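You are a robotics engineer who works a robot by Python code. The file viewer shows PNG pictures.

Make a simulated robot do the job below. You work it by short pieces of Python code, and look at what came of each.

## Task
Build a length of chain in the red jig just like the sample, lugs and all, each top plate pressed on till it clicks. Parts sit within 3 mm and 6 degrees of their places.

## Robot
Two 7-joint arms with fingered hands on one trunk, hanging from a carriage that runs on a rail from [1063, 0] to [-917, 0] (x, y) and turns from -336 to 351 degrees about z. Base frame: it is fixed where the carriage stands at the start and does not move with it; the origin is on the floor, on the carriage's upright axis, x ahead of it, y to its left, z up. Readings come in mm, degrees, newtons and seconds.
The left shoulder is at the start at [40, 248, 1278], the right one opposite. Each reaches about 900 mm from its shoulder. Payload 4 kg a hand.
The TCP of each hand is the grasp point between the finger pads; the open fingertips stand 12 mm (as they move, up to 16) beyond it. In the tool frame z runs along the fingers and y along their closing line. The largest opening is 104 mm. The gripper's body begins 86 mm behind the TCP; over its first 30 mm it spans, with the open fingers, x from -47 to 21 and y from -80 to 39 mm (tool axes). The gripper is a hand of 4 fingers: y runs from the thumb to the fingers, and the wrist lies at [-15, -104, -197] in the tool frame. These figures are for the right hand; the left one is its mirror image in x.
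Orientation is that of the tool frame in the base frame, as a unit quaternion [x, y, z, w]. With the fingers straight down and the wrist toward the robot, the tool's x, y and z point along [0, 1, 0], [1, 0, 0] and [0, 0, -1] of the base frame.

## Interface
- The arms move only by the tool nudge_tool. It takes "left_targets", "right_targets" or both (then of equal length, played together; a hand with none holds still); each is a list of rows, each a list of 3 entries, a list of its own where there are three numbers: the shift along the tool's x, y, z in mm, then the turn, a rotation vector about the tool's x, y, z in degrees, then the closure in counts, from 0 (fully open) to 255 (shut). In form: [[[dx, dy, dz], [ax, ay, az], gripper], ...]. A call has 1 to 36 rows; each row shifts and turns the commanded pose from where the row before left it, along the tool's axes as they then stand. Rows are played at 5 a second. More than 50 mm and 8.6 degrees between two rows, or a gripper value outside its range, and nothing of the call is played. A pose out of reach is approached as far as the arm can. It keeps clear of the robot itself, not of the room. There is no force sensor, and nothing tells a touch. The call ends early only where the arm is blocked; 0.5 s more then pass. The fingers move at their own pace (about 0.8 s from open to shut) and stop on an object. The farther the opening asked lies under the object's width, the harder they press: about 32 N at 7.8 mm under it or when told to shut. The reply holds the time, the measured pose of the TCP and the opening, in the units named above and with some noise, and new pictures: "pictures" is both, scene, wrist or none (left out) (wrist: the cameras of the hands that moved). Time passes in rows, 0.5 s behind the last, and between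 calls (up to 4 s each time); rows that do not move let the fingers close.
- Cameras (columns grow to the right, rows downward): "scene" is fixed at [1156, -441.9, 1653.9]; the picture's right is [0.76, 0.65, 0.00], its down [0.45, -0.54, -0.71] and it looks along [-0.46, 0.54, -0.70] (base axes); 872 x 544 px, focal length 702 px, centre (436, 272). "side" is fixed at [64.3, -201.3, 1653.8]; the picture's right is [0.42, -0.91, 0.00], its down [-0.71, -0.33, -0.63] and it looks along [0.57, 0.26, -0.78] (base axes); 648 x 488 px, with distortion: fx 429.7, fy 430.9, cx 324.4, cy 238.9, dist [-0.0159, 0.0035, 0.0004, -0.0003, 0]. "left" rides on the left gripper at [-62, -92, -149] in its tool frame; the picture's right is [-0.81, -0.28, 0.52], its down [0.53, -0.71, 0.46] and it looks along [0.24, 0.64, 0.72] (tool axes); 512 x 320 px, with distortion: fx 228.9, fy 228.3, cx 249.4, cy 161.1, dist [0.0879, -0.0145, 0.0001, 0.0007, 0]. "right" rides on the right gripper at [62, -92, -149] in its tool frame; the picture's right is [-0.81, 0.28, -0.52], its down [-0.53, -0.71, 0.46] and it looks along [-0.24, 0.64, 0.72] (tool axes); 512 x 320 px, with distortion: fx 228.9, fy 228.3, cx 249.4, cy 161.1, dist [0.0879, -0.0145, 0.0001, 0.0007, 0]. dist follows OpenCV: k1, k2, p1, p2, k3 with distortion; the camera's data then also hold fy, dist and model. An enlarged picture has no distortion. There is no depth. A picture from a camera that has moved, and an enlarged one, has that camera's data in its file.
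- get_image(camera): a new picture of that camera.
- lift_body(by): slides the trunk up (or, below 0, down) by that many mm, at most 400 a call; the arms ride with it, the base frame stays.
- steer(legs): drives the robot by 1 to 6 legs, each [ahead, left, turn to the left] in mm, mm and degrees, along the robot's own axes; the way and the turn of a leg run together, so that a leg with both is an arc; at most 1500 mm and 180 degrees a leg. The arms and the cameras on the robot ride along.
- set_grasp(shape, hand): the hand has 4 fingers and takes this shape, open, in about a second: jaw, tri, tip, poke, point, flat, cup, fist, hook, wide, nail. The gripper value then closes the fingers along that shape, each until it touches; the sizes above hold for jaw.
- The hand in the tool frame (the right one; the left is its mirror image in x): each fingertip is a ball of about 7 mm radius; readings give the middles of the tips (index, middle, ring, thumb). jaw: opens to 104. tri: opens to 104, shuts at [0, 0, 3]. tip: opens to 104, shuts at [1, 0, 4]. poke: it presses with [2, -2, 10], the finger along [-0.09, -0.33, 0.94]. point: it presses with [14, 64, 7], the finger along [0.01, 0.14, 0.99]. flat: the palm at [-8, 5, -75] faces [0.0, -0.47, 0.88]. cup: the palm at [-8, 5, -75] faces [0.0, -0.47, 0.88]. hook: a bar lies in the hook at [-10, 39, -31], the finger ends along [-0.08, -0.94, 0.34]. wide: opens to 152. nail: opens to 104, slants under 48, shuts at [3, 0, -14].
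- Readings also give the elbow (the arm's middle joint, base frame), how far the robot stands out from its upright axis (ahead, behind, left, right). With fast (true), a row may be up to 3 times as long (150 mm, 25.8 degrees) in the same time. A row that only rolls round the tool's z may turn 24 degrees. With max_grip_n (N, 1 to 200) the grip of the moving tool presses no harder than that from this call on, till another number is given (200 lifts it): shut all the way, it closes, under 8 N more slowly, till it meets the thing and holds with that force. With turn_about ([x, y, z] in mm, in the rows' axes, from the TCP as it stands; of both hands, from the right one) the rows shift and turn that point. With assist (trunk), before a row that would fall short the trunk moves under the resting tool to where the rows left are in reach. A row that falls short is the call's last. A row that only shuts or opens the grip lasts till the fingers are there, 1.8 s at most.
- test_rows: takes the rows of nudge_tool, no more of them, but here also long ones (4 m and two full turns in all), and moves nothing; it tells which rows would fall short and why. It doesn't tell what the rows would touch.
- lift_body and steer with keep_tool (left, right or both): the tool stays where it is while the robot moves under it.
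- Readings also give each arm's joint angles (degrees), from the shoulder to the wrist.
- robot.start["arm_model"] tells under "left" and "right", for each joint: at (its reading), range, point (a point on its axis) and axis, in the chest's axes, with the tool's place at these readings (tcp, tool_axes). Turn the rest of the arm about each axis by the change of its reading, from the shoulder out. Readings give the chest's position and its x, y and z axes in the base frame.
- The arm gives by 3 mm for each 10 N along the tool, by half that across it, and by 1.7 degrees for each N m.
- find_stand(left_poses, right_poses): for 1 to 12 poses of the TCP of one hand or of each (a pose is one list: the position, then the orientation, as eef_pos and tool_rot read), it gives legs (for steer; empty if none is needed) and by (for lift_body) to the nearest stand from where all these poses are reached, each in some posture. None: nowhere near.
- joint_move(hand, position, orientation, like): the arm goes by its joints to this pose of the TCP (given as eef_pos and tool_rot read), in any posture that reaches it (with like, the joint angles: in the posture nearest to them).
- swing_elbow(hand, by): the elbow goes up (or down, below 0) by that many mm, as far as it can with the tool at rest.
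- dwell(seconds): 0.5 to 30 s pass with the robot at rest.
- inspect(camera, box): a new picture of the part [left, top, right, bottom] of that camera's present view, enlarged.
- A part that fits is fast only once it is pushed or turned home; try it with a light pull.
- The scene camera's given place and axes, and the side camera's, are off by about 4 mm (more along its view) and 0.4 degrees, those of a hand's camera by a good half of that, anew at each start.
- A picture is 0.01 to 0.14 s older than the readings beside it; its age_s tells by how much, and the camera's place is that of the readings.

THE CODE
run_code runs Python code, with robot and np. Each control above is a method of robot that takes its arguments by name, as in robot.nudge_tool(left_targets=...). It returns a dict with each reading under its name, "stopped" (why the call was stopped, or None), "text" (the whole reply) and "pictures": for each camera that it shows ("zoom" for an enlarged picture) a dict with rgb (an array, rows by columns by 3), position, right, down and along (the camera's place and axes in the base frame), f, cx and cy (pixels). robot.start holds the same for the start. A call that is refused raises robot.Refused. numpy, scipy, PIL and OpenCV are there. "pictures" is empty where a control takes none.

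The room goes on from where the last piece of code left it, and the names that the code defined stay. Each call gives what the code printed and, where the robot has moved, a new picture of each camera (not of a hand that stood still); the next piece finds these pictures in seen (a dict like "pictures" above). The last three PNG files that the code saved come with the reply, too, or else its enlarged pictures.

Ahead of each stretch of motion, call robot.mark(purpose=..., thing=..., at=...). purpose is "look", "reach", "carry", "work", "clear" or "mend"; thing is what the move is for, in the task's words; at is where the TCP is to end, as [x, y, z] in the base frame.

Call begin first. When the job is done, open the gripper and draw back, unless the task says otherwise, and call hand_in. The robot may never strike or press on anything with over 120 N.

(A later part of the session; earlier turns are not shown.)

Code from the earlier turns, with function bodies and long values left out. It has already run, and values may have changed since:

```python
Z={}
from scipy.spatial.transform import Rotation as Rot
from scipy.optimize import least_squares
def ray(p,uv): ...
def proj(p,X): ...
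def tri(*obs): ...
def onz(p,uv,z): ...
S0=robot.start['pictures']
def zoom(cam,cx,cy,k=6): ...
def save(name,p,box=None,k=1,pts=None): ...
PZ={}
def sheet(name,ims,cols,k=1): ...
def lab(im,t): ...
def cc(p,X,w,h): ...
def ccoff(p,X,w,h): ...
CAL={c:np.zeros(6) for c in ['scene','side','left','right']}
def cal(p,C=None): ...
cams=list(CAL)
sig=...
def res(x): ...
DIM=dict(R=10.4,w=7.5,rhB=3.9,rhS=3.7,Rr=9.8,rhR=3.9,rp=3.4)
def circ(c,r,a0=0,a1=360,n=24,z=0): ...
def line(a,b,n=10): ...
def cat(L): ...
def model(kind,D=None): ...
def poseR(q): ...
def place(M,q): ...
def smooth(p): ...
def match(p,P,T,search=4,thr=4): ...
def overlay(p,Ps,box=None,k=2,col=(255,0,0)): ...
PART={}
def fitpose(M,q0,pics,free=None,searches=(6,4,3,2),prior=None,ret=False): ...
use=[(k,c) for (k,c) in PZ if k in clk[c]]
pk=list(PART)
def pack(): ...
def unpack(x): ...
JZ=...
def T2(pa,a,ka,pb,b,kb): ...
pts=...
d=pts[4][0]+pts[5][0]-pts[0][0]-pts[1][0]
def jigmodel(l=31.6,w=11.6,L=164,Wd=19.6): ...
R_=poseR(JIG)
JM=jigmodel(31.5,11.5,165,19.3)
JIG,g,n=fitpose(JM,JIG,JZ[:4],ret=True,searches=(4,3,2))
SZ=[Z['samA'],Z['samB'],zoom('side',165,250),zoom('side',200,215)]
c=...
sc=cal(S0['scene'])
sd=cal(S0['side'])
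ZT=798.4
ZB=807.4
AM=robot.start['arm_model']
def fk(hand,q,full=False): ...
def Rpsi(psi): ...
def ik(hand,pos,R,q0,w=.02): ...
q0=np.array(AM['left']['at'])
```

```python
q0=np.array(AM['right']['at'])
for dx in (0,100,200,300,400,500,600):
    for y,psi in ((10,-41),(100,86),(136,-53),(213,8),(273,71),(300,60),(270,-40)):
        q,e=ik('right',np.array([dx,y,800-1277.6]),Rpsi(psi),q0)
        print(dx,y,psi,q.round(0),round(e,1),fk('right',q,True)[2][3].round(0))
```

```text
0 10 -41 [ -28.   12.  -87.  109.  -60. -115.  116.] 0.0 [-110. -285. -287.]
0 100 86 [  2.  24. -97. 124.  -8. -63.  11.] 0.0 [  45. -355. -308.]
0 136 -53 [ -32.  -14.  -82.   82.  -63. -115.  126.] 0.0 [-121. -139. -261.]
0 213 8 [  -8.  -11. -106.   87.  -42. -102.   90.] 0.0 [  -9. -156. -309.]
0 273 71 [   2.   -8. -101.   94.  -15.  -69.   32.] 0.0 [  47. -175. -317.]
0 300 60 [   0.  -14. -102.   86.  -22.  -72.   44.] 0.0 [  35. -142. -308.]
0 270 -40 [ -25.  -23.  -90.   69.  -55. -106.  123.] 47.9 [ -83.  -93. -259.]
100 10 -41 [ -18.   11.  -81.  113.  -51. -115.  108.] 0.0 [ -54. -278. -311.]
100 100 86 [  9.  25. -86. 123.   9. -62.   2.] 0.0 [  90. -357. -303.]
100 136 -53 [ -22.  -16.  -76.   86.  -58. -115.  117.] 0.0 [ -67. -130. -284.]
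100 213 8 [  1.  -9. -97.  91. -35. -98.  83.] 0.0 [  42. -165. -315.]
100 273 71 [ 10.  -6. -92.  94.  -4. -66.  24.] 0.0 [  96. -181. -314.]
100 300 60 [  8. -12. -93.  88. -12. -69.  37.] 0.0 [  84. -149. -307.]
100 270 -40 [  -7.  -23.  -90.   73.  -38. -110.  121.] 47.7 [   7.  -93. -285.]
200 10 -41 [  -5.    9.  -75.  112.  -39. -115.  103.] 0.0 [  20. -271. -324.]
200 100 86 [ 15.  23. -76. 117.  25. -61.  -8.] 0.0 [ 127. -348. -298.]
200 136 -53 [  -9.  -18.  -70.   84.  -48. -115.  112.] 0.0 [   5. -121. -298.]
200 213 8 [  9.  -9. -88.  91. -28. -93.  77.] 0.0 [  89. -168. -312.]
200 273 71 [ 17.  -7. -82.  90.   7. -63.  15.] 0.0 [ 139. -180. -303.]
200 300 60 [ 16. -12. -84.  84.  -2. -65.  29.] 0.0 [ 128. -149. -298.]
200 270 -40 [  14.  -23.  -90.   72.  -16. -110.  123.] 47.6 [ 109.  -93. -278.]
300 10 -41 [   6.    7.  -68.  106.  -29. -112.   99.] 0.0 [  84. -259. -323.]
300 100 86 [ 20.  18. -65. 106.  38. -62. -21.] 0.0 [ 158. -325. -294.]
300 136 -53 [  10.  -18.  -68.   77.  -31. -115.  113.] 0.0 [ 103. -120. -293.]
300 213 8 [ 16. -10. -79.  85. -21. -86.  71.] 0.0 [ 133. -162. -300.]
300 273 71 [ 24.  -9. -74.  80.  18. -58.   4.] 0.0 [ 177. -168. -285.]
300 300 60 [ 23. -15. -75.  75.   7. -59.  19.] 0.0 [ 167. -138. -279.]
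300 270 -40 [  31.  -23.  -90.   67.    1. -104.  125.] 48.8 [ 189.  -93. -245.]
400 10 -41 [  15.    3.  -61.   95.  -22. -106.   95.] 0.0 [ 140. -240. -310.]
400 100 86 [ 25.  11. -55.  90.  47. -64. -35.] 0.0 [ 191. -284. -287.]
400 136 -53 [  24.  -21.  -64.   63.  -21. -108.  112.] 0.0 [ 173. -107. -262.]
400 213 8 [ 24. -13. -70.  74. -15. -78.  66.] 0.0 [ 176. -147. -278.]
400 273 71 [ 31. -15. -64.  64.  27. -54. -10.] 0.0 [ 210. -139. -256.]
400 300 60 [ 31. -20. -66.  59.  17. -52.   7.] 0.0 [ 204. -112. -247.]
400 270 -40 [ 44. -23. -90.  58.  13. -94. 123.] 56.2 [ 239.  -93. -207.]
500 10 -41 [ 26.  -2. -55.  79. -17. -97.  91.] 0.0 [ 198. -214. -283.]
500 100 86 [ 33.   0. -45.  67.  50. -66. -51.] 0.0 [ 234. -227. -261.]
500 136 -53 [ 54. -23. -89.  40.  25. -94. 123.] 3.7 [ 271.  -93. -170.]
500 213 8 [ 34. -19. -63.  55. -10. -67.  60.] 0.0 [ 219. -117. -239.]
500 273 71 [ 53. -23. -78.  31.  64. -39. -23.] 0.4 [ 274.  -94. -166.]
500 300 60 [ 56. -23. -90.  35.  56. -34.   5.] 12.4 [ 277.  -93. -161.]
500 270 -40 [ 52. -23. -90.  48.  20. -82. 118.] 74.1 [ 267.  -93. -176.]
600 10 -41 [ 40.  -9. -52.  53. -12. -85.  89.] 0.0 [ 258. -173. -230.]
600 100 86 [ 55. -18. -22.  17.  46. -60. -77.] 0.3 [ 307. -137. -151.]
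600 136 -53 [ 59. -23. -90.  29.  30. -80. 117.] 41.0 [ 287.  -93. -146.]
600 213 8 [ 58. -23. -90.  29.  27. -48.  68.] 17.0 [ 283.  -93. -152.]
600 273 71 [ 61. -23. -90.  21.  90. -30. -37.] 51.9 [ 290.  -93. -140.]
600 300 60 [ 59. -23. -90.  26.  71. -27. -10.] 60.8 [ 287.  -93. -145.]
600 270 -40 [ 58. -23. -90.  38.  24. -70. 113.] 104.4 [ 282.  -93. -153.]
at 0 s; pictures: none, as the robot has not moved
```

```python
print('tray',onz(sc,(311,168),ZT),onz(sc,(186,241),ZT),onz(sc,(312,147),835),onz(sc,(312,147),845))
q0=np.array(AM['right']['at'])
for dx,y,psi in [(256,16,139),(156,16,139),(356,16,139),(256,107,147),(100,107,147),(76,136,127),(200,136,127),(-10,-17,166),(200,-17,-14),(100,270,140),(250,270,140),(0,188,175)]:
    q,e=ik('right',np.array([dx,y,800-1277.6]),Rpsi(psi),np.array([20,18,-65,106,38,-62,-21.]))
    print(dx,y,psi,q.round(0),round(e,1),fk('right',q,True)[2][3].round(0))
robot.mark(purpose='reach',thing='pin link',at=[256,16,810])
r=robot.set_grasp(shape='nail',hand='right');print(r['text'])
a=zoom('right',260,215,2.2);b=zoom('scene',160,265,5)
save('a',a,None,2);save('b',b)
```

```text
tray [213.23 273.7  798.4 ] [204.87 -21.2  798.4 ] [202.93 291.98 835.  ] [214.61 282.96 845.  ]
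256 16 139 [ 27.  25. -67. 105.  69. -82. -75.] 0.0 [ 188. -357. -269.]
156 16 139 [ 23.  30. -77. 117.  61. -75. -64.] 0.0 [ 160. -384. -271.]
356 16 139 [ 32.  17. -60.  87.  73. -88. -85.] 0.0 [ 224. -316. -260.]
256 107 147 [ 30.   7. -71.  90.  67. -85. -78.] 0.0 [ 213. -262. -276.]
100 107 147 [ 24.  13. -85. 108.  57. -78. -60.] 0.0 [ 172. -289. -295.]
76 136 127 [ 18.  13. -87. 111.  42. -69. -39.] 0.0 [ 142. -290. -307.]
200 136 127 [ 25.  11. -76. 101.  56. -72. -53.] 0.0 [ 184. -279. -291.]
-10 -17 166 [  22.   28. -100.  126.   51.  -79.  -67.] 0.0 [ 149. -376. -279.]
200 -17 -14 [-17.  20. -66. 124. -45. -91.  77.] 0.0 [ -43. -330. -304.]
100 270 140 [ 22. -15. -85.  79.  51. -73. -57.] 0.0 [ 157. -137. -283.]
250 270 140 [ 32. -20. -70.  59.  59. -78. -75.] 0.0 [ 204. -109. -245.]
0 188 175 [ 21. -11. -96.  88.  58. -87. -75.] 0.0 [ 148. -156. -294.]
t: 0.9
left_eef_pos: [433.5, 281.9, 1107.2]
left_tool_rot: [0.707, 0.707, 0.0, 0.0]
left_finger_gap: 103.4
left_shape: jaw
left_fingertips: [[-6.4, 58.5, 3.1], [10.5, 58.9, 3.6], [28.2, 60.8, 0.3], [0.4, -59.1, 1.7]]
left_joint angles: [17.7, 28.9, 2.6, 139.2, 31.3, -115.0, 22.0]
left_elbow: [153.9, 406.7, 1015.4]
right_eef_pos: [480.9, -191.7, 1029.2]
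right_tool_rot: [0.707, 0.707, 0.001, 0.0]
right_finger_gap: 103.0
right_shape: nail
right_fingertips: [[1.4, 58.3, 3.2], [-8.9, -3.6, -42.2], [-25.3, -6.8, -50.3], [0.1, -58.0, 1.7]]
right_joint angles: [24.2, 36.8, -26.7, 130.0, 25.3, -98.6, 41.9]
right_elbow: [175.7, -431.5, 1044.5]
trunk travel left (down, up): [-400.0, 363.0]
robot x, y, heading: [2.0, 1.2, 0.1]
stands out: [548.0, 94.0, 480.0, 510.0]
chest position: [-0.3, -0.9, 1277.6]
chest axes: [[1.0, 0.0, 0.0], [0.0, 1.0, 0.0], [0.0, 0.0, 1.0]]
at 1 s; pictures: scene, side, a.png, b.png
```

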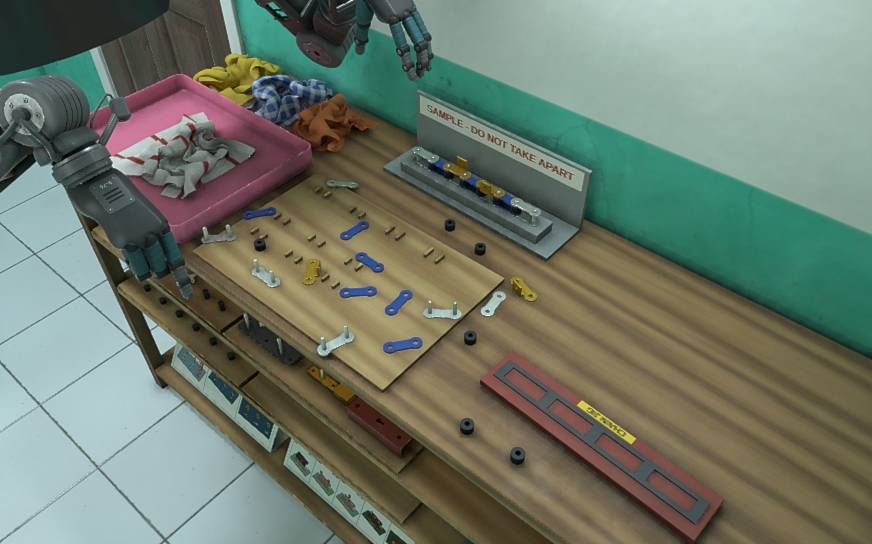

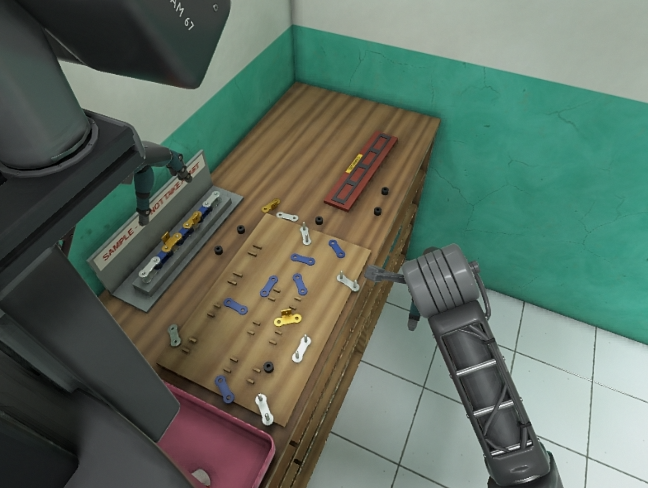

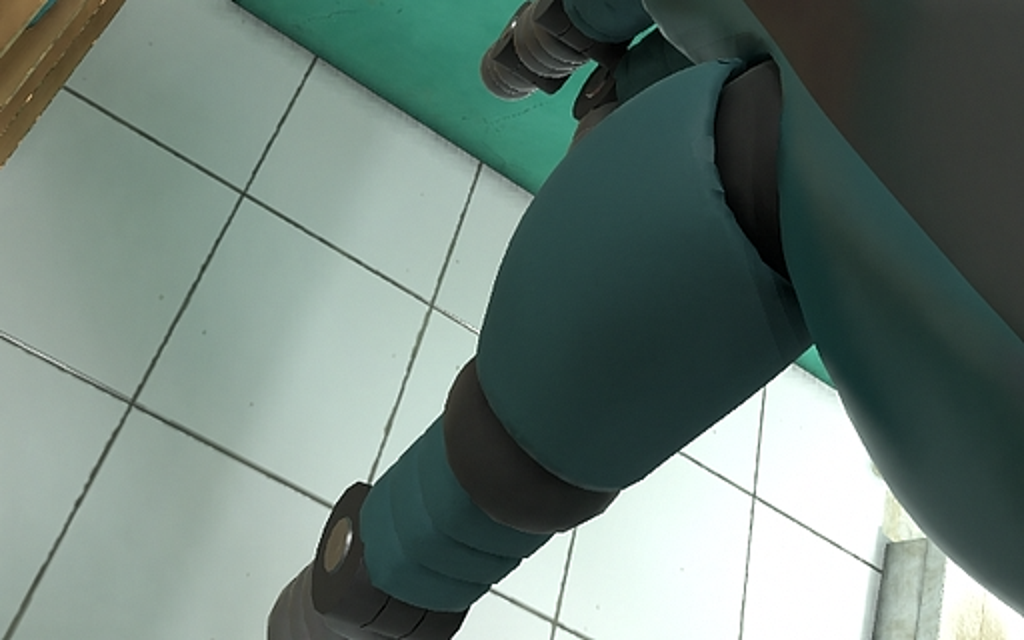

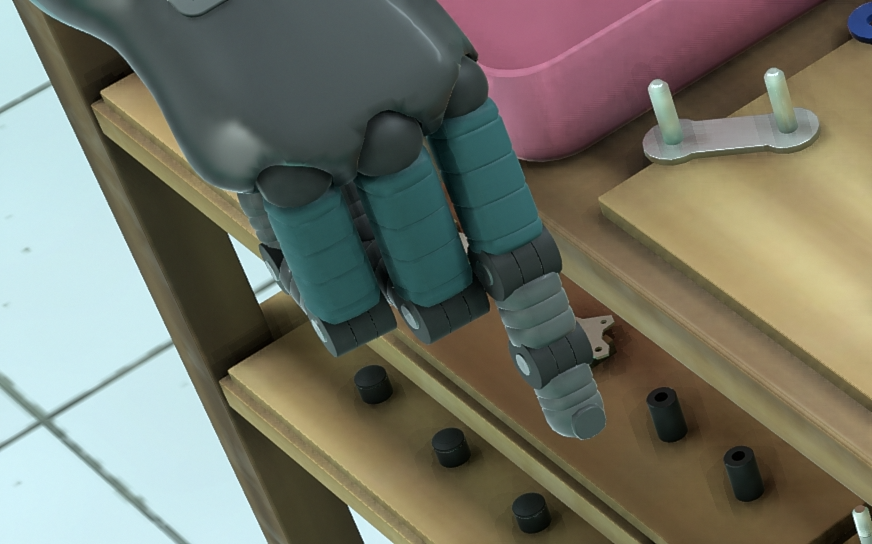

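```python
LAST=r
def meas(r=None,h='right'):
    r=r or LAST
    return np.array(r[h+'_eef_pos'],float),Rot.from_quat(r[h+'_tool_rot']).as_matrix()
def psi_of(R): return np.degrees(np.arctan2(R[1,1],R[0,1]))
CMD=dict(p=np.array([480.9,-191.8,1029.2]),R=Rpsi(0),g=0)
def rows_from(poses):
    p,R=CMD['p'].copy(),CMD['R'].copy();rows=[]
    for P,Q,g in poses:
        rows.append([[float(v) for v in R.T@(P-p)],[float(v) for v in np.degrees(Rot.from_matrix(R.T@Q).as_rotvec())],int(round(g))]);p,R=np.array(P,float),Q
    return rows
def report(r):
    p,R=meas(r)
    print('t',r['t'],'stop',r['stopped'],'| tcp',p,'psi %.2f'%psi_of(R),'| err',p-CMD['p'],np.degrees(Rot.from_matrix(R@CMD['R'].T).as_rotvec()),'| gap',r['right_finger_gap'],'tips',r['right_fingertips'][0],r['right_fingertips'][3])
    print('   q',r['right_joint angles'],'elbow',r['right_elbow'],'base',r['robot x, y, heading'],'chest',r['chest position'])
def play(poses,**kw):
    global LAST
    rows=rows_from(poses)
    r=robot.nudge_tool(right_targets=rows,**kw);LAST=r
    CMD.update(p=np.array(poses[-1][0],float),R=poses[-1][1],g=poses[-1][2])
    report(r)
    if r['stopped']: print(r['text'])
    return r
def path(ctrl,R1=None,g1=None,vmax=42,wmax=8.0,start=None,rspan=(0,1),gspan=(0,.7),nmin=2,ease=(1,1)):
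    """Bezier path from the commanded pose by control points, eased."""
    p0,R0,g0=start or (CMD['p'],CMD['R'],CMD['g'])
    R1=R0 if R1 is None else R1;g1=g0 if g1 is None else g1
    C=np.array([p0]+[np.array(c,float) for c in ctrl]);t=np.linspace(0,1,400)
    B=np.repeat(C[None],400,0)
    while B.shape[1]>1: B=B[:,:-1]*(1-t)[:,None,None]+B[:,1:]*t[:,None,None]
    B=B[:,0];rv=Rot.from_matrix(R0.T@R1).as_rotvec();ang=np.degrees(np.linalg.norm(rv))
    fr=np.clip((t-rspan[0])/(rspan[1]-rspan[0]),0,1)
    ds=np.maximum(np.linalg.norm(np.diff(B,axis=0),axis=1)/vmax,np.diff(fr)*ang/wmax)+1e-9
    s=np.r_[0,np.cumsum(ds)];n=max(nmin,int(np.floor(s[-1])))
    while True:
        w=np.ones(n)
        for i,k in enumerate((.35,.7)):
            if i<n:
                if ease[0]: w[i]=min(w[i],k)
                if ease[1]: w[-1-i]=min(w[-1-i],k)
        if w.sum()>=s[-1]: break
        n+=1
    u=np.cumsum(w)/w.sum();tt=np.interp(u*s[-1],s,t);out=[]
    for ui,ti in zip(u,tt):
        P=np.array([np.interp(ti,t,B[:,k]) for k in range(3)]);f=np.interp(ti,t,fr)
        out.append((P,R0@Rot.from_rotvec(rv*f).as_matrix(),g0+(g1-g0)*np.clip((ui-gspan[0])/(gspan[1]-gspan[0]),0,1)))
    out[-1]=(C[-1],R1,g1)
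    return out
def G(gap): return int(round(255*(1-gap/104)))
q=PART['P2'];R1=Rpsi(q[3]+90)
tgt=np.array([q[0],q[1],0])-R1@np.array([3,0,0]);tgt[2]=865
robot.mark(purpose='reach',thing='pin link',at=[float(v) for v in tgt])
ps=path([tgt+[0,0,90],tgt],R1,G(30));print(len(ps))
print(robot.test_rows(right_targets=rows_from(ps))['text'])
r=play(ps);print(r['right_fingertips'])
H1=[zoom('right',250,205,3),zoom('scene',*proj(sc,[396,7,860])[0],5),zoom('side',*proj(sd,[396,7,860])[0],5)]
save('a',H1[0],None,2);save('b',H1[1],None,1.3);save('c',H1[2],None,1.5)
```

```text
14
every row is in reach
right fingertips at the last pose, as now bent (base frame): [[397.0, 65.0, 863.0], [408.0, 3.0, 908.0], [424.0, -1.0, 916.0], [399.0, -52.0, 864.0]]
t 4.2 stop None | tcp [400.2   6.8 865.8] psi 90.23 | err [1.29 0.2  0.8 ] [0.23 0.   0.1 ] | gap 28.9 tips [1.5, 21.2, -13.0] [2.2, -22.9, -15.1]
   q [30.4, 28.5, -55.4, 105.9, 62.2, -68.1, -36.0] elbow [203.8, -384.1, 1033.9] base [2.0, 1.2, 0.1] chest [-0.3, -0.9, 1277.6]
[[1.5, 21.2, -13.0], [-8.9, -3.7, -46.9], [-25.1, -6.7, -55.3], [2.2, -22.9, -15.1]]
at 4 s; pictures: scene, right, side, a.png, b.png, c.png
```

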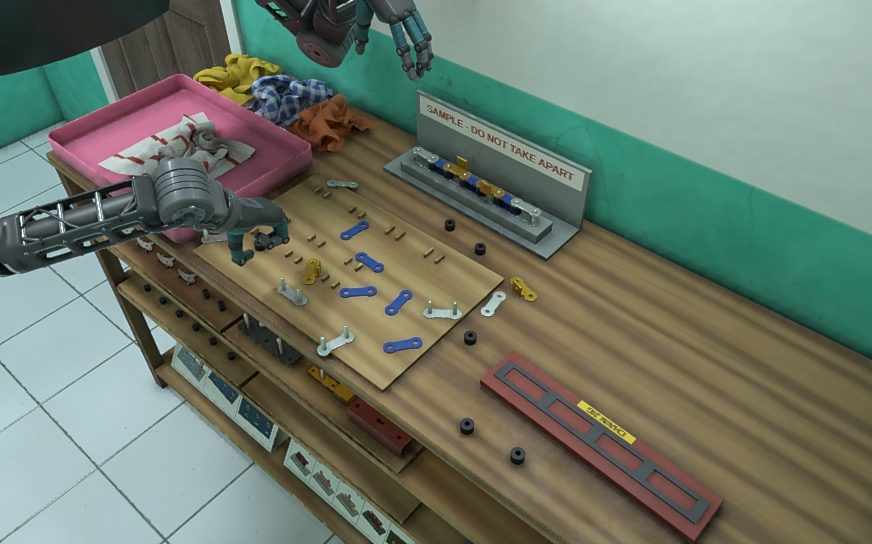

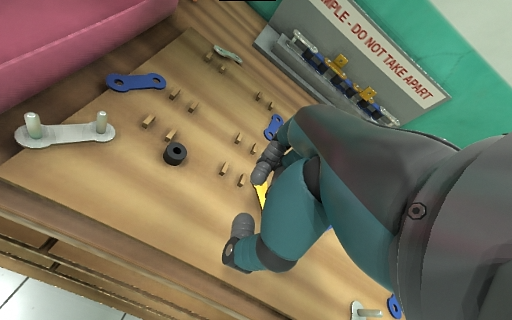

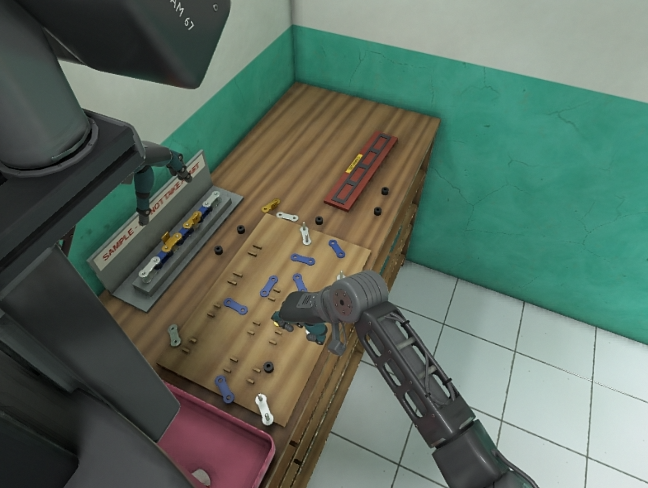

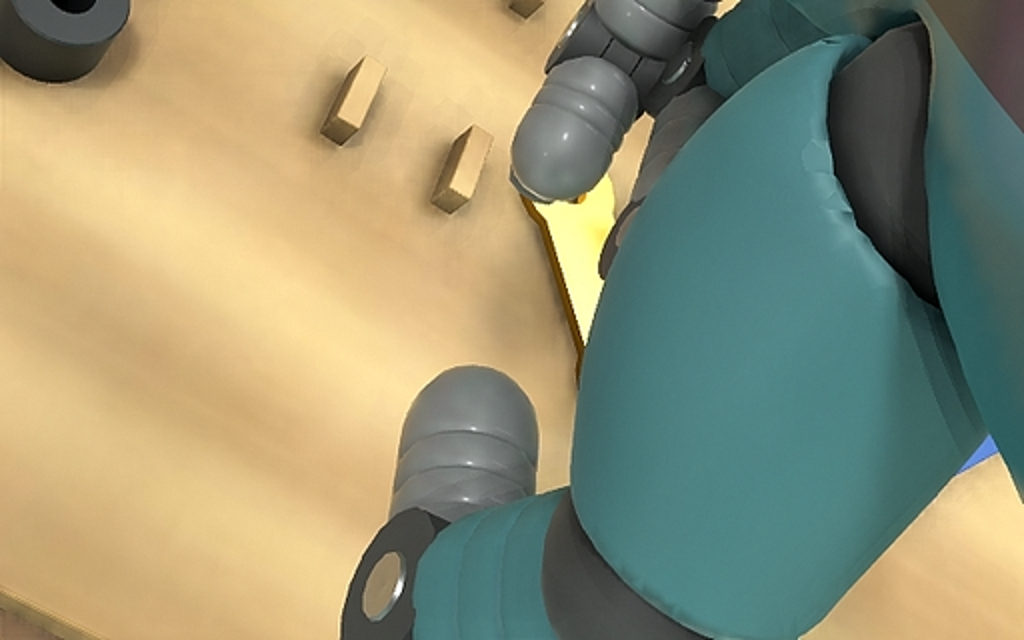

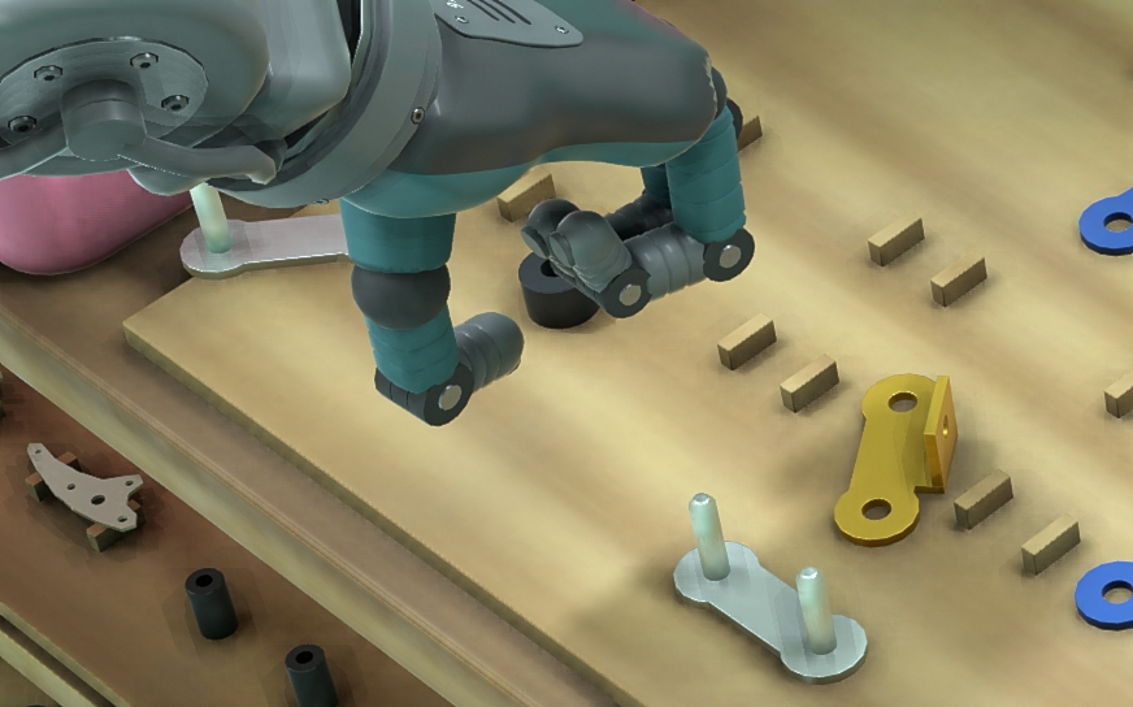

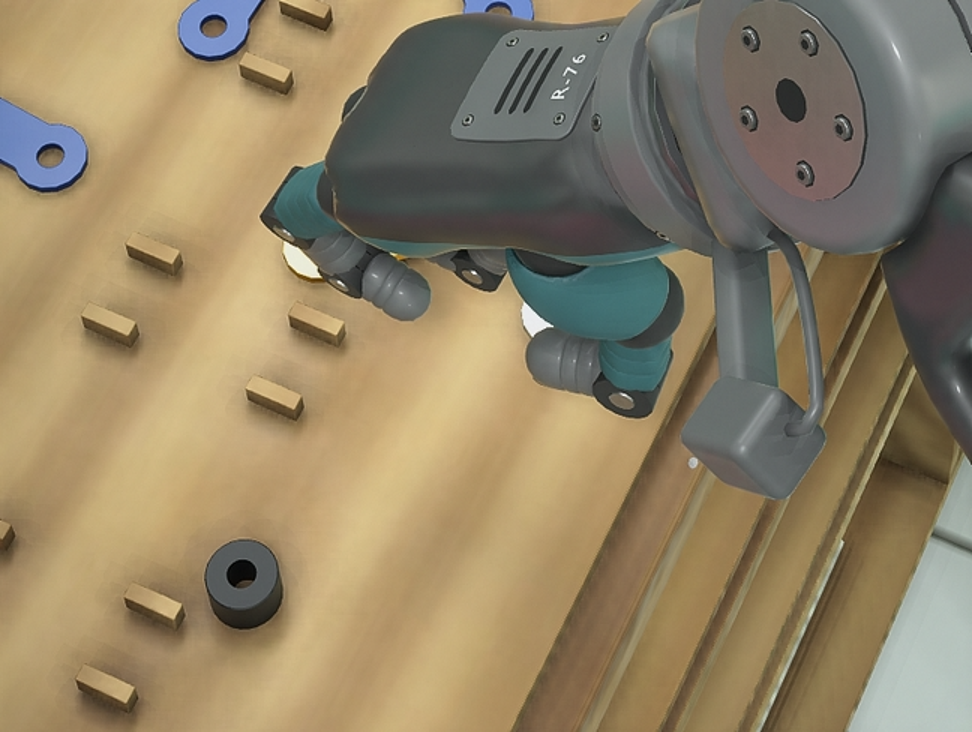

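```python
for c in seen: seen[c]['cam']=c
def zoomat(cam,X,k,base=None):
    p=base or seen[cam];p['cam']=cam
    u,v=proj(cal(p),X)[0];return zoom(cam,u,v,k)
EX=[]
for k,z in [('P1',3.5),('R1',6),('B1',5),('S1',6)]:
    EX.append((k,zoomat('right',PART[k][:3],z)))
pT,RT=meas()
tipI=pT+RT@np.array(LAST['right_fingertips'][0]);tipT=pT+RT@np.array(LAST['right_fingertips'][3])
def sphere_pts(p,X,r,a0=0,a1=360,n=40):
    c=cal(p);d=X-c['position'];D=np.linalg.norm(d);d=d/D
    e1=c['right']-d*(c['right']@d);e1/=np.linalg.norm(e1);e2=np.cross(d,e1)
    a=np.radians(np.linspace(a0,a1,n));rr=r*np.sqrt(1-(r/D)**2);C=X-d*r*r/D
    return C+rr*(np.outer(np.cos(a),e1)+np.outer(np.sin(a),e2)),-np.outer(np.sin(a),e1)+np.outer(np.cos(a),e2)
TZ=[zoomat('right',(tipI+tipT)/2,4),zoomat('scene',tipT,6),zoomat('side',(tipI+tipT)/2,6),zoomat('left',(tipI+tipT)/2,6,S0['left'])]
sheet('a',[overlay(p,[place(model(k[0]),PART[k])[0]],k=1.5) for k,p in EX],2)
sheet('b',[overlay(p,[sphere_pts(p,tipI,7)[0],sphere_pts(p,tipT,7)[0]],k=3) for p in TZ[:3]],3)
```

```text
at 4 s; pictures: a.png
```

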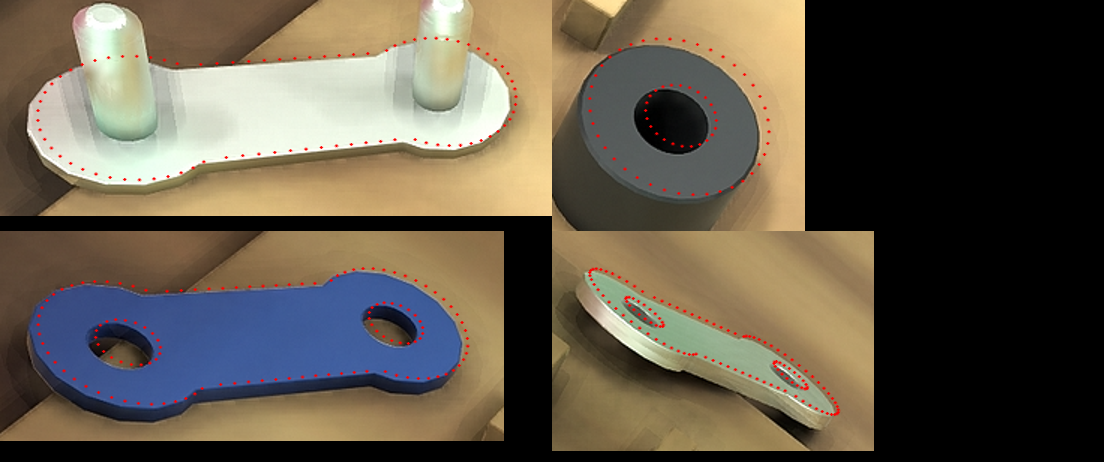

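View /workdir/runs/start0/b.png

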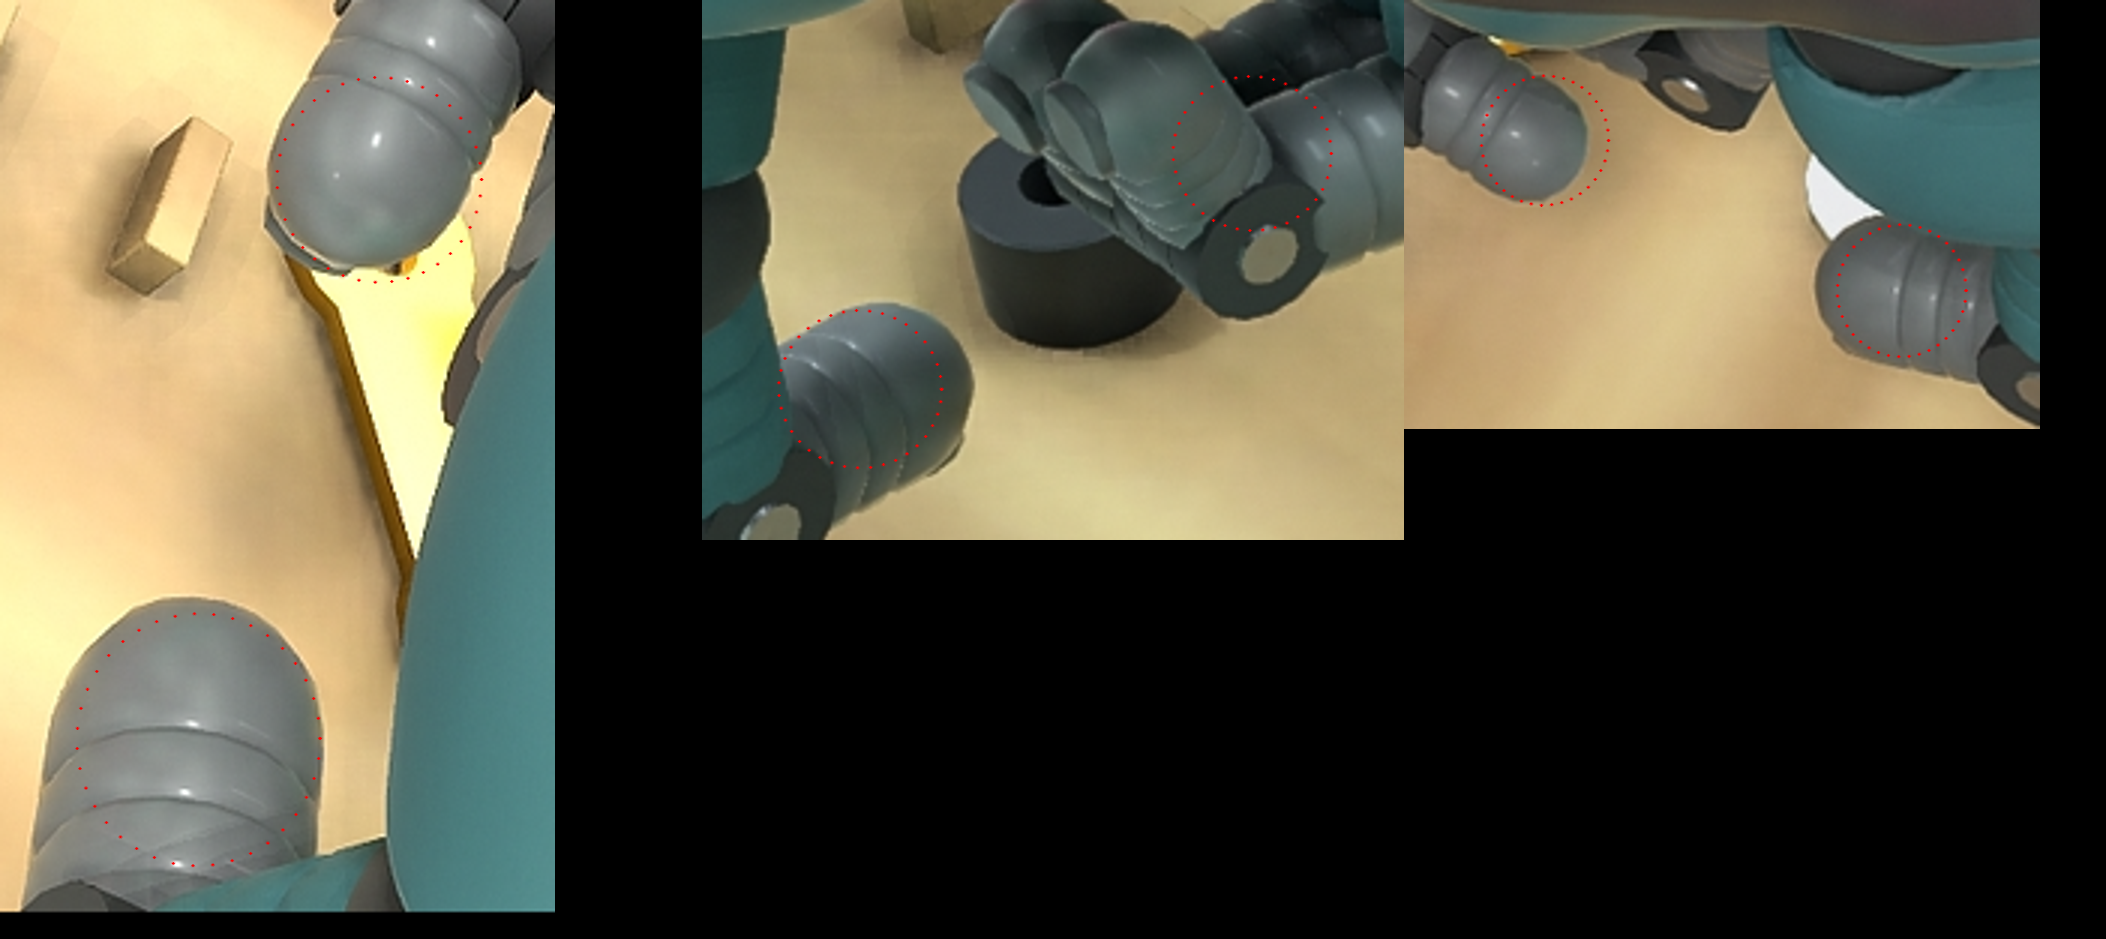

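```python
def shifted(p,X,du,dv):
    c=cal(p);D=(X-c['position'])@c['along'];return X+(du*c['right']+dv*c['down'])*D/c['f']
TIPOBS=[]
for p,X,r0,d,arcs in [(TZ[0],tipI,7,(-10,-13),[(-10,70),(175,215)]),(TZ[0],tipT,7.7,(-11,-4),[(190,350)]),(TZ[1],tipT,7.7,(25,1),[(245,375)]),(TZ[2],tipI,7,(-21,-1),[(-40,130)]),(TZ[2],tipT,7.7,(-15,-4),[(130,250)])]:
    Xs=shifted(p,X,d[0]/3,d[1]/3);rr=r0
    for s in(4,2.5):
        M=cat([sphere_pts(p,Xs,rr,a,b,20) for a,b in arcs]);m=match(p,*M,search=s)
        def f(x):
            P=cat([sphere_pts(p,shifted(p,Xs,x[0],x[1]),x[2],a,b,20) for a,b in arcs])[0]
            return np.r_[((proj(cal(p),P)-m[0])*m[1]).sum(1)[m[2]],(x[2]-r0)/.1]
        so=least_squares(f,[0,0,rr],loss='cauchy');Xs=shifted(p,Xs,*so.x[:2]);rr=so.x[2]
    TIPOBS.append((p,X.copy(),proj(cal(p),Xs)[0]));print(p['cam'],Xs-X,rr,np.median(abs(so.fun)))
VIEWS=[]  # (part,pic,match,viewid)
for u in use: VIEWS.append((u[0],PZ[u],match(PZ[u],*place(model(u[0][0]),PART[u[0]]),search=2),u[1]+'0'))
def addview(k,p,vid,searches=(12,8,4,2.5)):
    M=model(k[0]);q=fitpose(M,PART[k],[p],free=[0,1,3] if k[0]!='R' else [0,1],searches=searches)
    q,g,n=fitpose(M,q,[p],free=[0,1,2,3] if k[0]!='R' else [0,1,2],searches=(3,2.5),ret=True)
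    VIEWS.append((k,p,match(p,*place(M,q),search=2.5),vid));print(k,q-PART[k],g,n);return q
qs=[addview(k,p,'right1') for k,p in EX]
sheet('a',[overlay(p,[place(model(k[0]),q)[0]],k=1.5) for (k,p),q in zip(EX,qs)],2)
JV=[(p,match(p,*place(JM,JIG),search=2),p['cam']+'0') for p in JZ]
def BA(nfev=15):
    global JIG
    vids=sorted({v[3] for v in VIEWS if v[1]['cam'] in('left','right')}|{v[2] for v in JV if v[0]['cam'] in('left','right')})
    n0=len(pack())
    def f(x):
        C,D,Q=unpack(x[:n0]);J=x[n0:n0+4];E={v:x[n0+4+6*i:n0+10+6*i] for i,v in enumerate(vids)}
        r=[];Mo={t:model(t,D) for t in 'BSYPR'};cache={}
        def cm(p,vid):
            CC=C if vid not in E else {p['cam']:C[p['cam']]+E[vid]}
            return cal(p,CC)
        for k,p,m,vid in VIEWS:
            P=place(Mo[k[0]],Q[k])[0];r.append(((proj(cm(p,vid),P)-m[0])*m[1]).sum(1)[m[2]]/2.)
        PJ=place(JM,J)[0]
        for p,m,vid in JV: r.append(((proj(cm(p,vid),PJ)-m[0])*m[1]).sum(1)[m[2]]/3.)
        for p,X,uv in TIPOBS:
            c=cal(p,C);r.append((proj(c,X)[0]-uv)*((X-c['position'])@c['along'])/c['f']/.25)
        for c in cams: r.append(C[c]/sig[c])
        for v in vids: r.append(E[v]/np.array([.25,.25,.25,.05,.05,.05]))
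        for grp in (['B1','B2','B3','B4','B5','B6'],['P1','P2','P3','P4'],['R2','R3','R4','R5','R6']):
            z=np.array([Q[k][2] for k in grp]);r.append((z-z.mean())/.05)
        r.append([Q[k][3] for k in pk if k[0]=='R'])
        return np.concatenate(r)
    so=least_squares(f,np.r_[pack(),JIG,np.zeros(6*len(vids))],loss='soft_l1',f_scale=.7,max_nfev=nfev,x_scale='jac')
    C,D,Q=unpack(so.x[:n0]);CAL.update(C);DIM.update(D);PART.update(Q);JIG=so.x[n0:n0+4]
    print('CAL',CAL);print({k:round(float(v),2) for k,v in DIM.items()});print('JIG',JIG)
    for i,v in enumerate(vids): print(v,so.x[n0+4+6*i:n0+10+6*i])
    for p,X,uv in TIPOBS:
        c=cal(p);print('tip',p['cam'],(proj(c,X)[0]-uv)*((X-c['position'])@c['along'])/c['f'])
import time;t0=time.time();BA();print(time.time()-t0)
for k in pk: print(k,PART[k])
```

```text
right [-1.04  0.51  0.11] 6.821763209263509 0.3136426611923806
right [-0.6   0.01 -0.19] 7.682261426553078 0.20250970639855848
scene [ 1.56  1.29 -0.03] 7.698813539968901 0.1504177768074078
side [-0.8   2.01  0.09] 6.8016051718193555 0.19370169209023644
side [-0.52  1.63  0.17] 7.703488253596895 0.0937362393941756
P1 [-0.19 -1.45  0.2   0.03] 0.9240506329113924 79
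R1 [-0.38 -2.98  2.06  0.  ] 0.6875 64
B1 [-0.32 -1.22 -0.18 -0.03] 0.9516129032258065 124
S1 [-0.48  0.29 -1.1  -0.26  0.    0.  ] 0.8548387096774194 124
CAL {'scene': array([-3.58,  2.64,  1.44, -0.22, -0.07, -0.09]), 'side': array([-1.44,  1.06, -1.28,  0.2 ,  0.02, -0.08]), 'left': array([ 1.42, -2.54, -0.54,  0.04, -0.02,  0.02]), 'right': array([ 0.62, -0.57, -3.55,  0.13,  0.1 , -0.33])}
{'R': 10.85, 'w': 8.5, 'rhB': 4.01, 'rhS': 3.76, 'Rr': 9.85, 'rhR': 3.9, 'rp': 3.4}
JIG [978.63  95.74 816.12  -3.72]
left0 [ 0.02 -0.02 -0.01  0.   -0.    0.  ]
right0 [ 0.74  0.09  0.1  -0.01  0.07 -0.02]
right1 [ 0.02 -0.13 -0.2   0.03 -0.    0.  ]
tip right [-0.1   0.58]
tip right [-0.11 -0.26]
tip scene [-0.38 -0.24]
tip side [ 0.57 -0.06]
tip side [0.06 0.03]
14.104989290237427
B1 [256.8  105.62 811.36  57.31]
B2 [425.7  185.79 811.37  84.82]
B3 [503.7  143.95 811.37  -0.99]
B4 [538.78  81.03 811.37  45.16]
B5 [605.72 107.17 811.37  96.39]
B6 [670.77  45.24 811.36  53.5 ]
S1 [310.12 268.63 810.3   50.51 -10.6   13.67]
S2 [720.55 211.31 802.37  97.71]
Y1 [443.79  62.91 811.22 -52.19]
Y2 [738.44 271.29 802.28 160.91]
P1 [255.94  14.62 811.27  49.23]
P2 [395.92   4.77 811.27   0.12]
P3 [589.87 -18.87 811.28  75.89]
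P4 [675.65 134.24 811.27  36.61]
R1 [330.94  46.68 822.28  -0.  ]
R2 [545.22 311.42 813.25   0.  ]
R3 [626.4  296.68 813.25   0.  ]
R4 [739.17 126.01 813.25   0.  ]
R5 [835.14  -2.28 813.25   0.  ]
R6 [915.85   5.88 813.25   0.  ]
at 4 s; pictures: a.png
```

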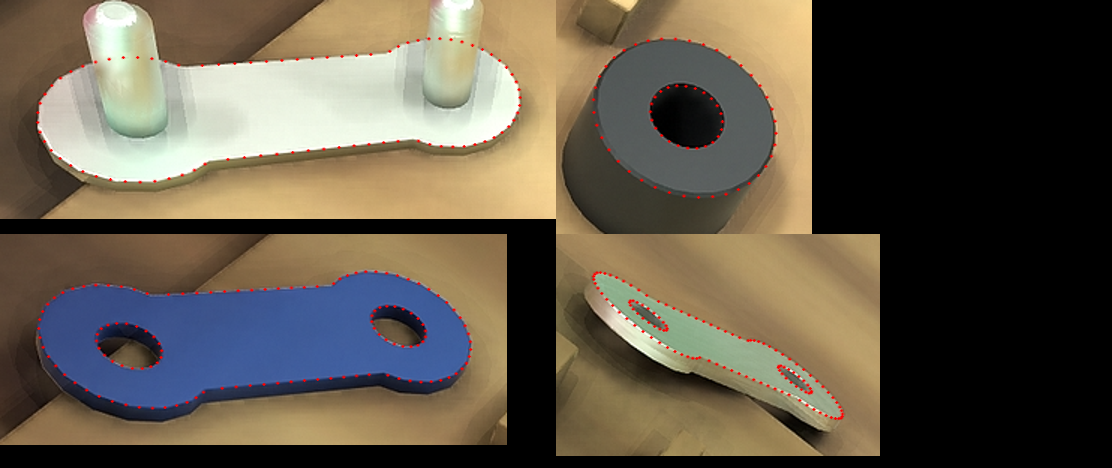

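```python
def toolplane(p,uv,axis,val):
    o,d=ray(cal(p),uv);o=RT.T@(o-pT);d=RT.T@d;return o+d*(val-o[axis])/d[axis]
print('ring DIP',toolplane(H1[1],(629/1.3,294/1.3),0,-33),'ring PIP',toolplane(H1[1],(729/1.3,256/1.3),0,-36))
print('mid DIP',toolplane(H1[2],(470/1.5,274/1.5),0,-3))
print('idx DIP',toolplane(H1[2],(337/1.5,283/1.5),0,9),'PIP',toolplane(H1[2],(285/1.5,234/1.5),0,11))
print('thumb IP',toolplane(H1[2],(621/1.5,401/1.5),0,10),toolplane(H1[1],(449/1.3,399/1.3),0,-6))
X,e=tri((cal(H1[2]),(621/1.5,401/1.5)),(cal(H1[0]),(383/2,585/2)));print(RT.T@(X-pT),e)
X,e=tri((cal(H1[2]),(337/1.5,283/1.5)),(cal(H1[0]),(570/2,33/2)));print(RT.T@(X-pT),e)
X,e=tri((cal(H1[2]),(470/1.5,274/1.5)),(cal(H1[0]),(625/2,235/2)));print(RT.T@(X-pT),e)
# pin profile from the near view
p=EX[0][1];q=PART['P1'];R=poseR(q)
save('a',p,(20,20,200,220),5)
pp=[place(circ((-20,0),rr,n=30,z=z),q)[0] for rr,z in [(3.5,0),(3.5,22.5),(2,26.5)]]
pp+=[place(circ((20,0),rr,n=30,z=z),q)[0] for rr,z in [(3.5,0),(3.5,22.5),(2,26.5)]]
sheet('a',[overlay(p,pp,k=3)],1)
q=PART['P4'];pp=[place(circ((x,0),rr,n=30,z=z),q)[0] for rr,z in [(3.5,0),(3.5,22.5),(2,26.5)] for x in(-20,20)]
sheet('c',[overlay(PZ['P4','scene'],pp,k=4)],1)
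```

```text
ring DIP [-33.    -3.35 -38.57] ring PIP [-36.    24.69 -33.1 ]
mid DIP [ -3.     3.99 -30.7 ]
idx DIP [  9.    37.88 -19.46] PIP [ 11.    50.43 -39.99]
thumb IP [ 10.   -45.61 -23.86] [ -6.   -42.19 -15.27]
[  7.5  -44.44 -18.23] [0.07256039853080598, 0.07256039853089379]
[  6.98  39.33 -14.84] [0.031077865324129733, 0.031077865324006713]
[ -5.03   5.39 -25.6 ] [0.25239977333349095, 0.25239977333349944]
at 4 s; pictures: a.png, c.png
```

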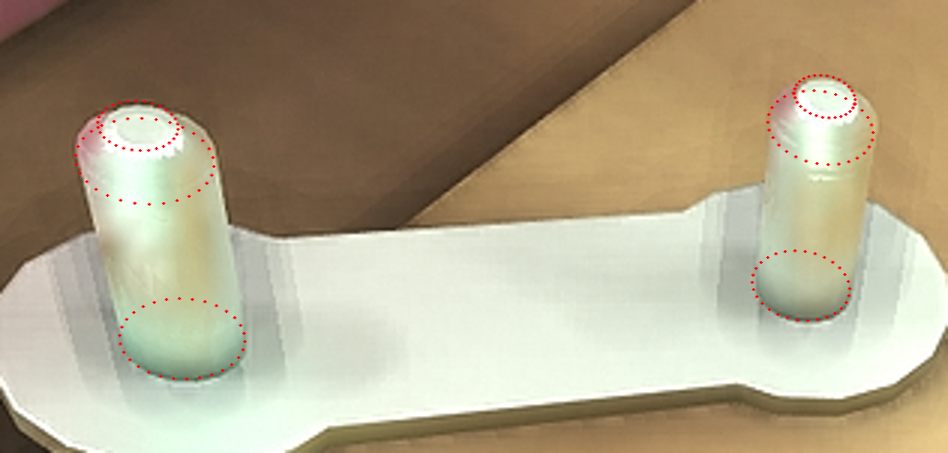

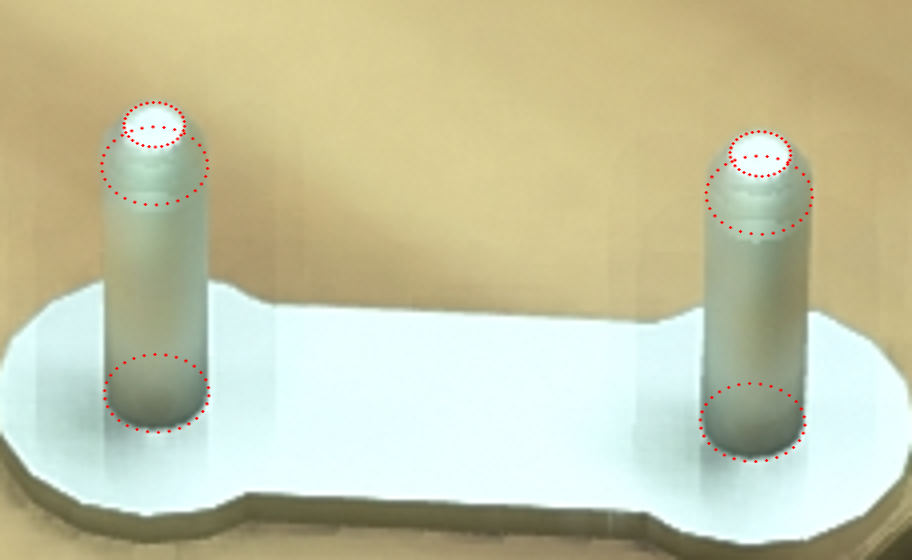

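```python
q=PART['P1'];R1=Rpsi(q[3])
tgt=np.array([q[0],q[1],0])-R1@np.array([1,0,0]);tgt[2]=858
robot.mark(purpose='reach',thing='pin link',at=[float(tgt[0]),float(tgt[1]),831.])
ps=path([CMD['p']+[-50,3,15],tgt+[15,0,25],tgt],R1,G(59))
r=play(ps);print(r['right_fingertips'])
H2=[zoom('right',250,215,2.2),zoom('scene',*proj(sc,[256,15,840])[0],6),zoom('side',*proj(sd,[256,15,840])[0],6)]
save('a',H2[0],None,2);save('b',H2[1],None,1);save('c',H2[2],None,1.3)
```

```text
t 6.3 stop None | tcp [257.2  12.6 858.8] psi 49.14 | err [ 0.51 -1.37  0.8 ] [-0.04 -0.11 -0.09] | gap 59.0 tips [-0.3, 36.0, -4.7] [-0.2, -38.1, -5.6]
   q [1.5, 31.1, -60.0, 133.6, 4.9, -71.0, 19.5] elbow [61.0, -393.0, 983.9] base [2.0, 1.2, 0.1] chest [-0.3, -1.1, 1277.6]
[[-0.3, 36.0, -4.7], [-8.9, -3.7, -46.9], [-25.1, -6.7, -55.3], [-0.2, -38.1, -5.6]]
at 6 s; pictures: scene, right, side, a.png, b.png, c.png
```

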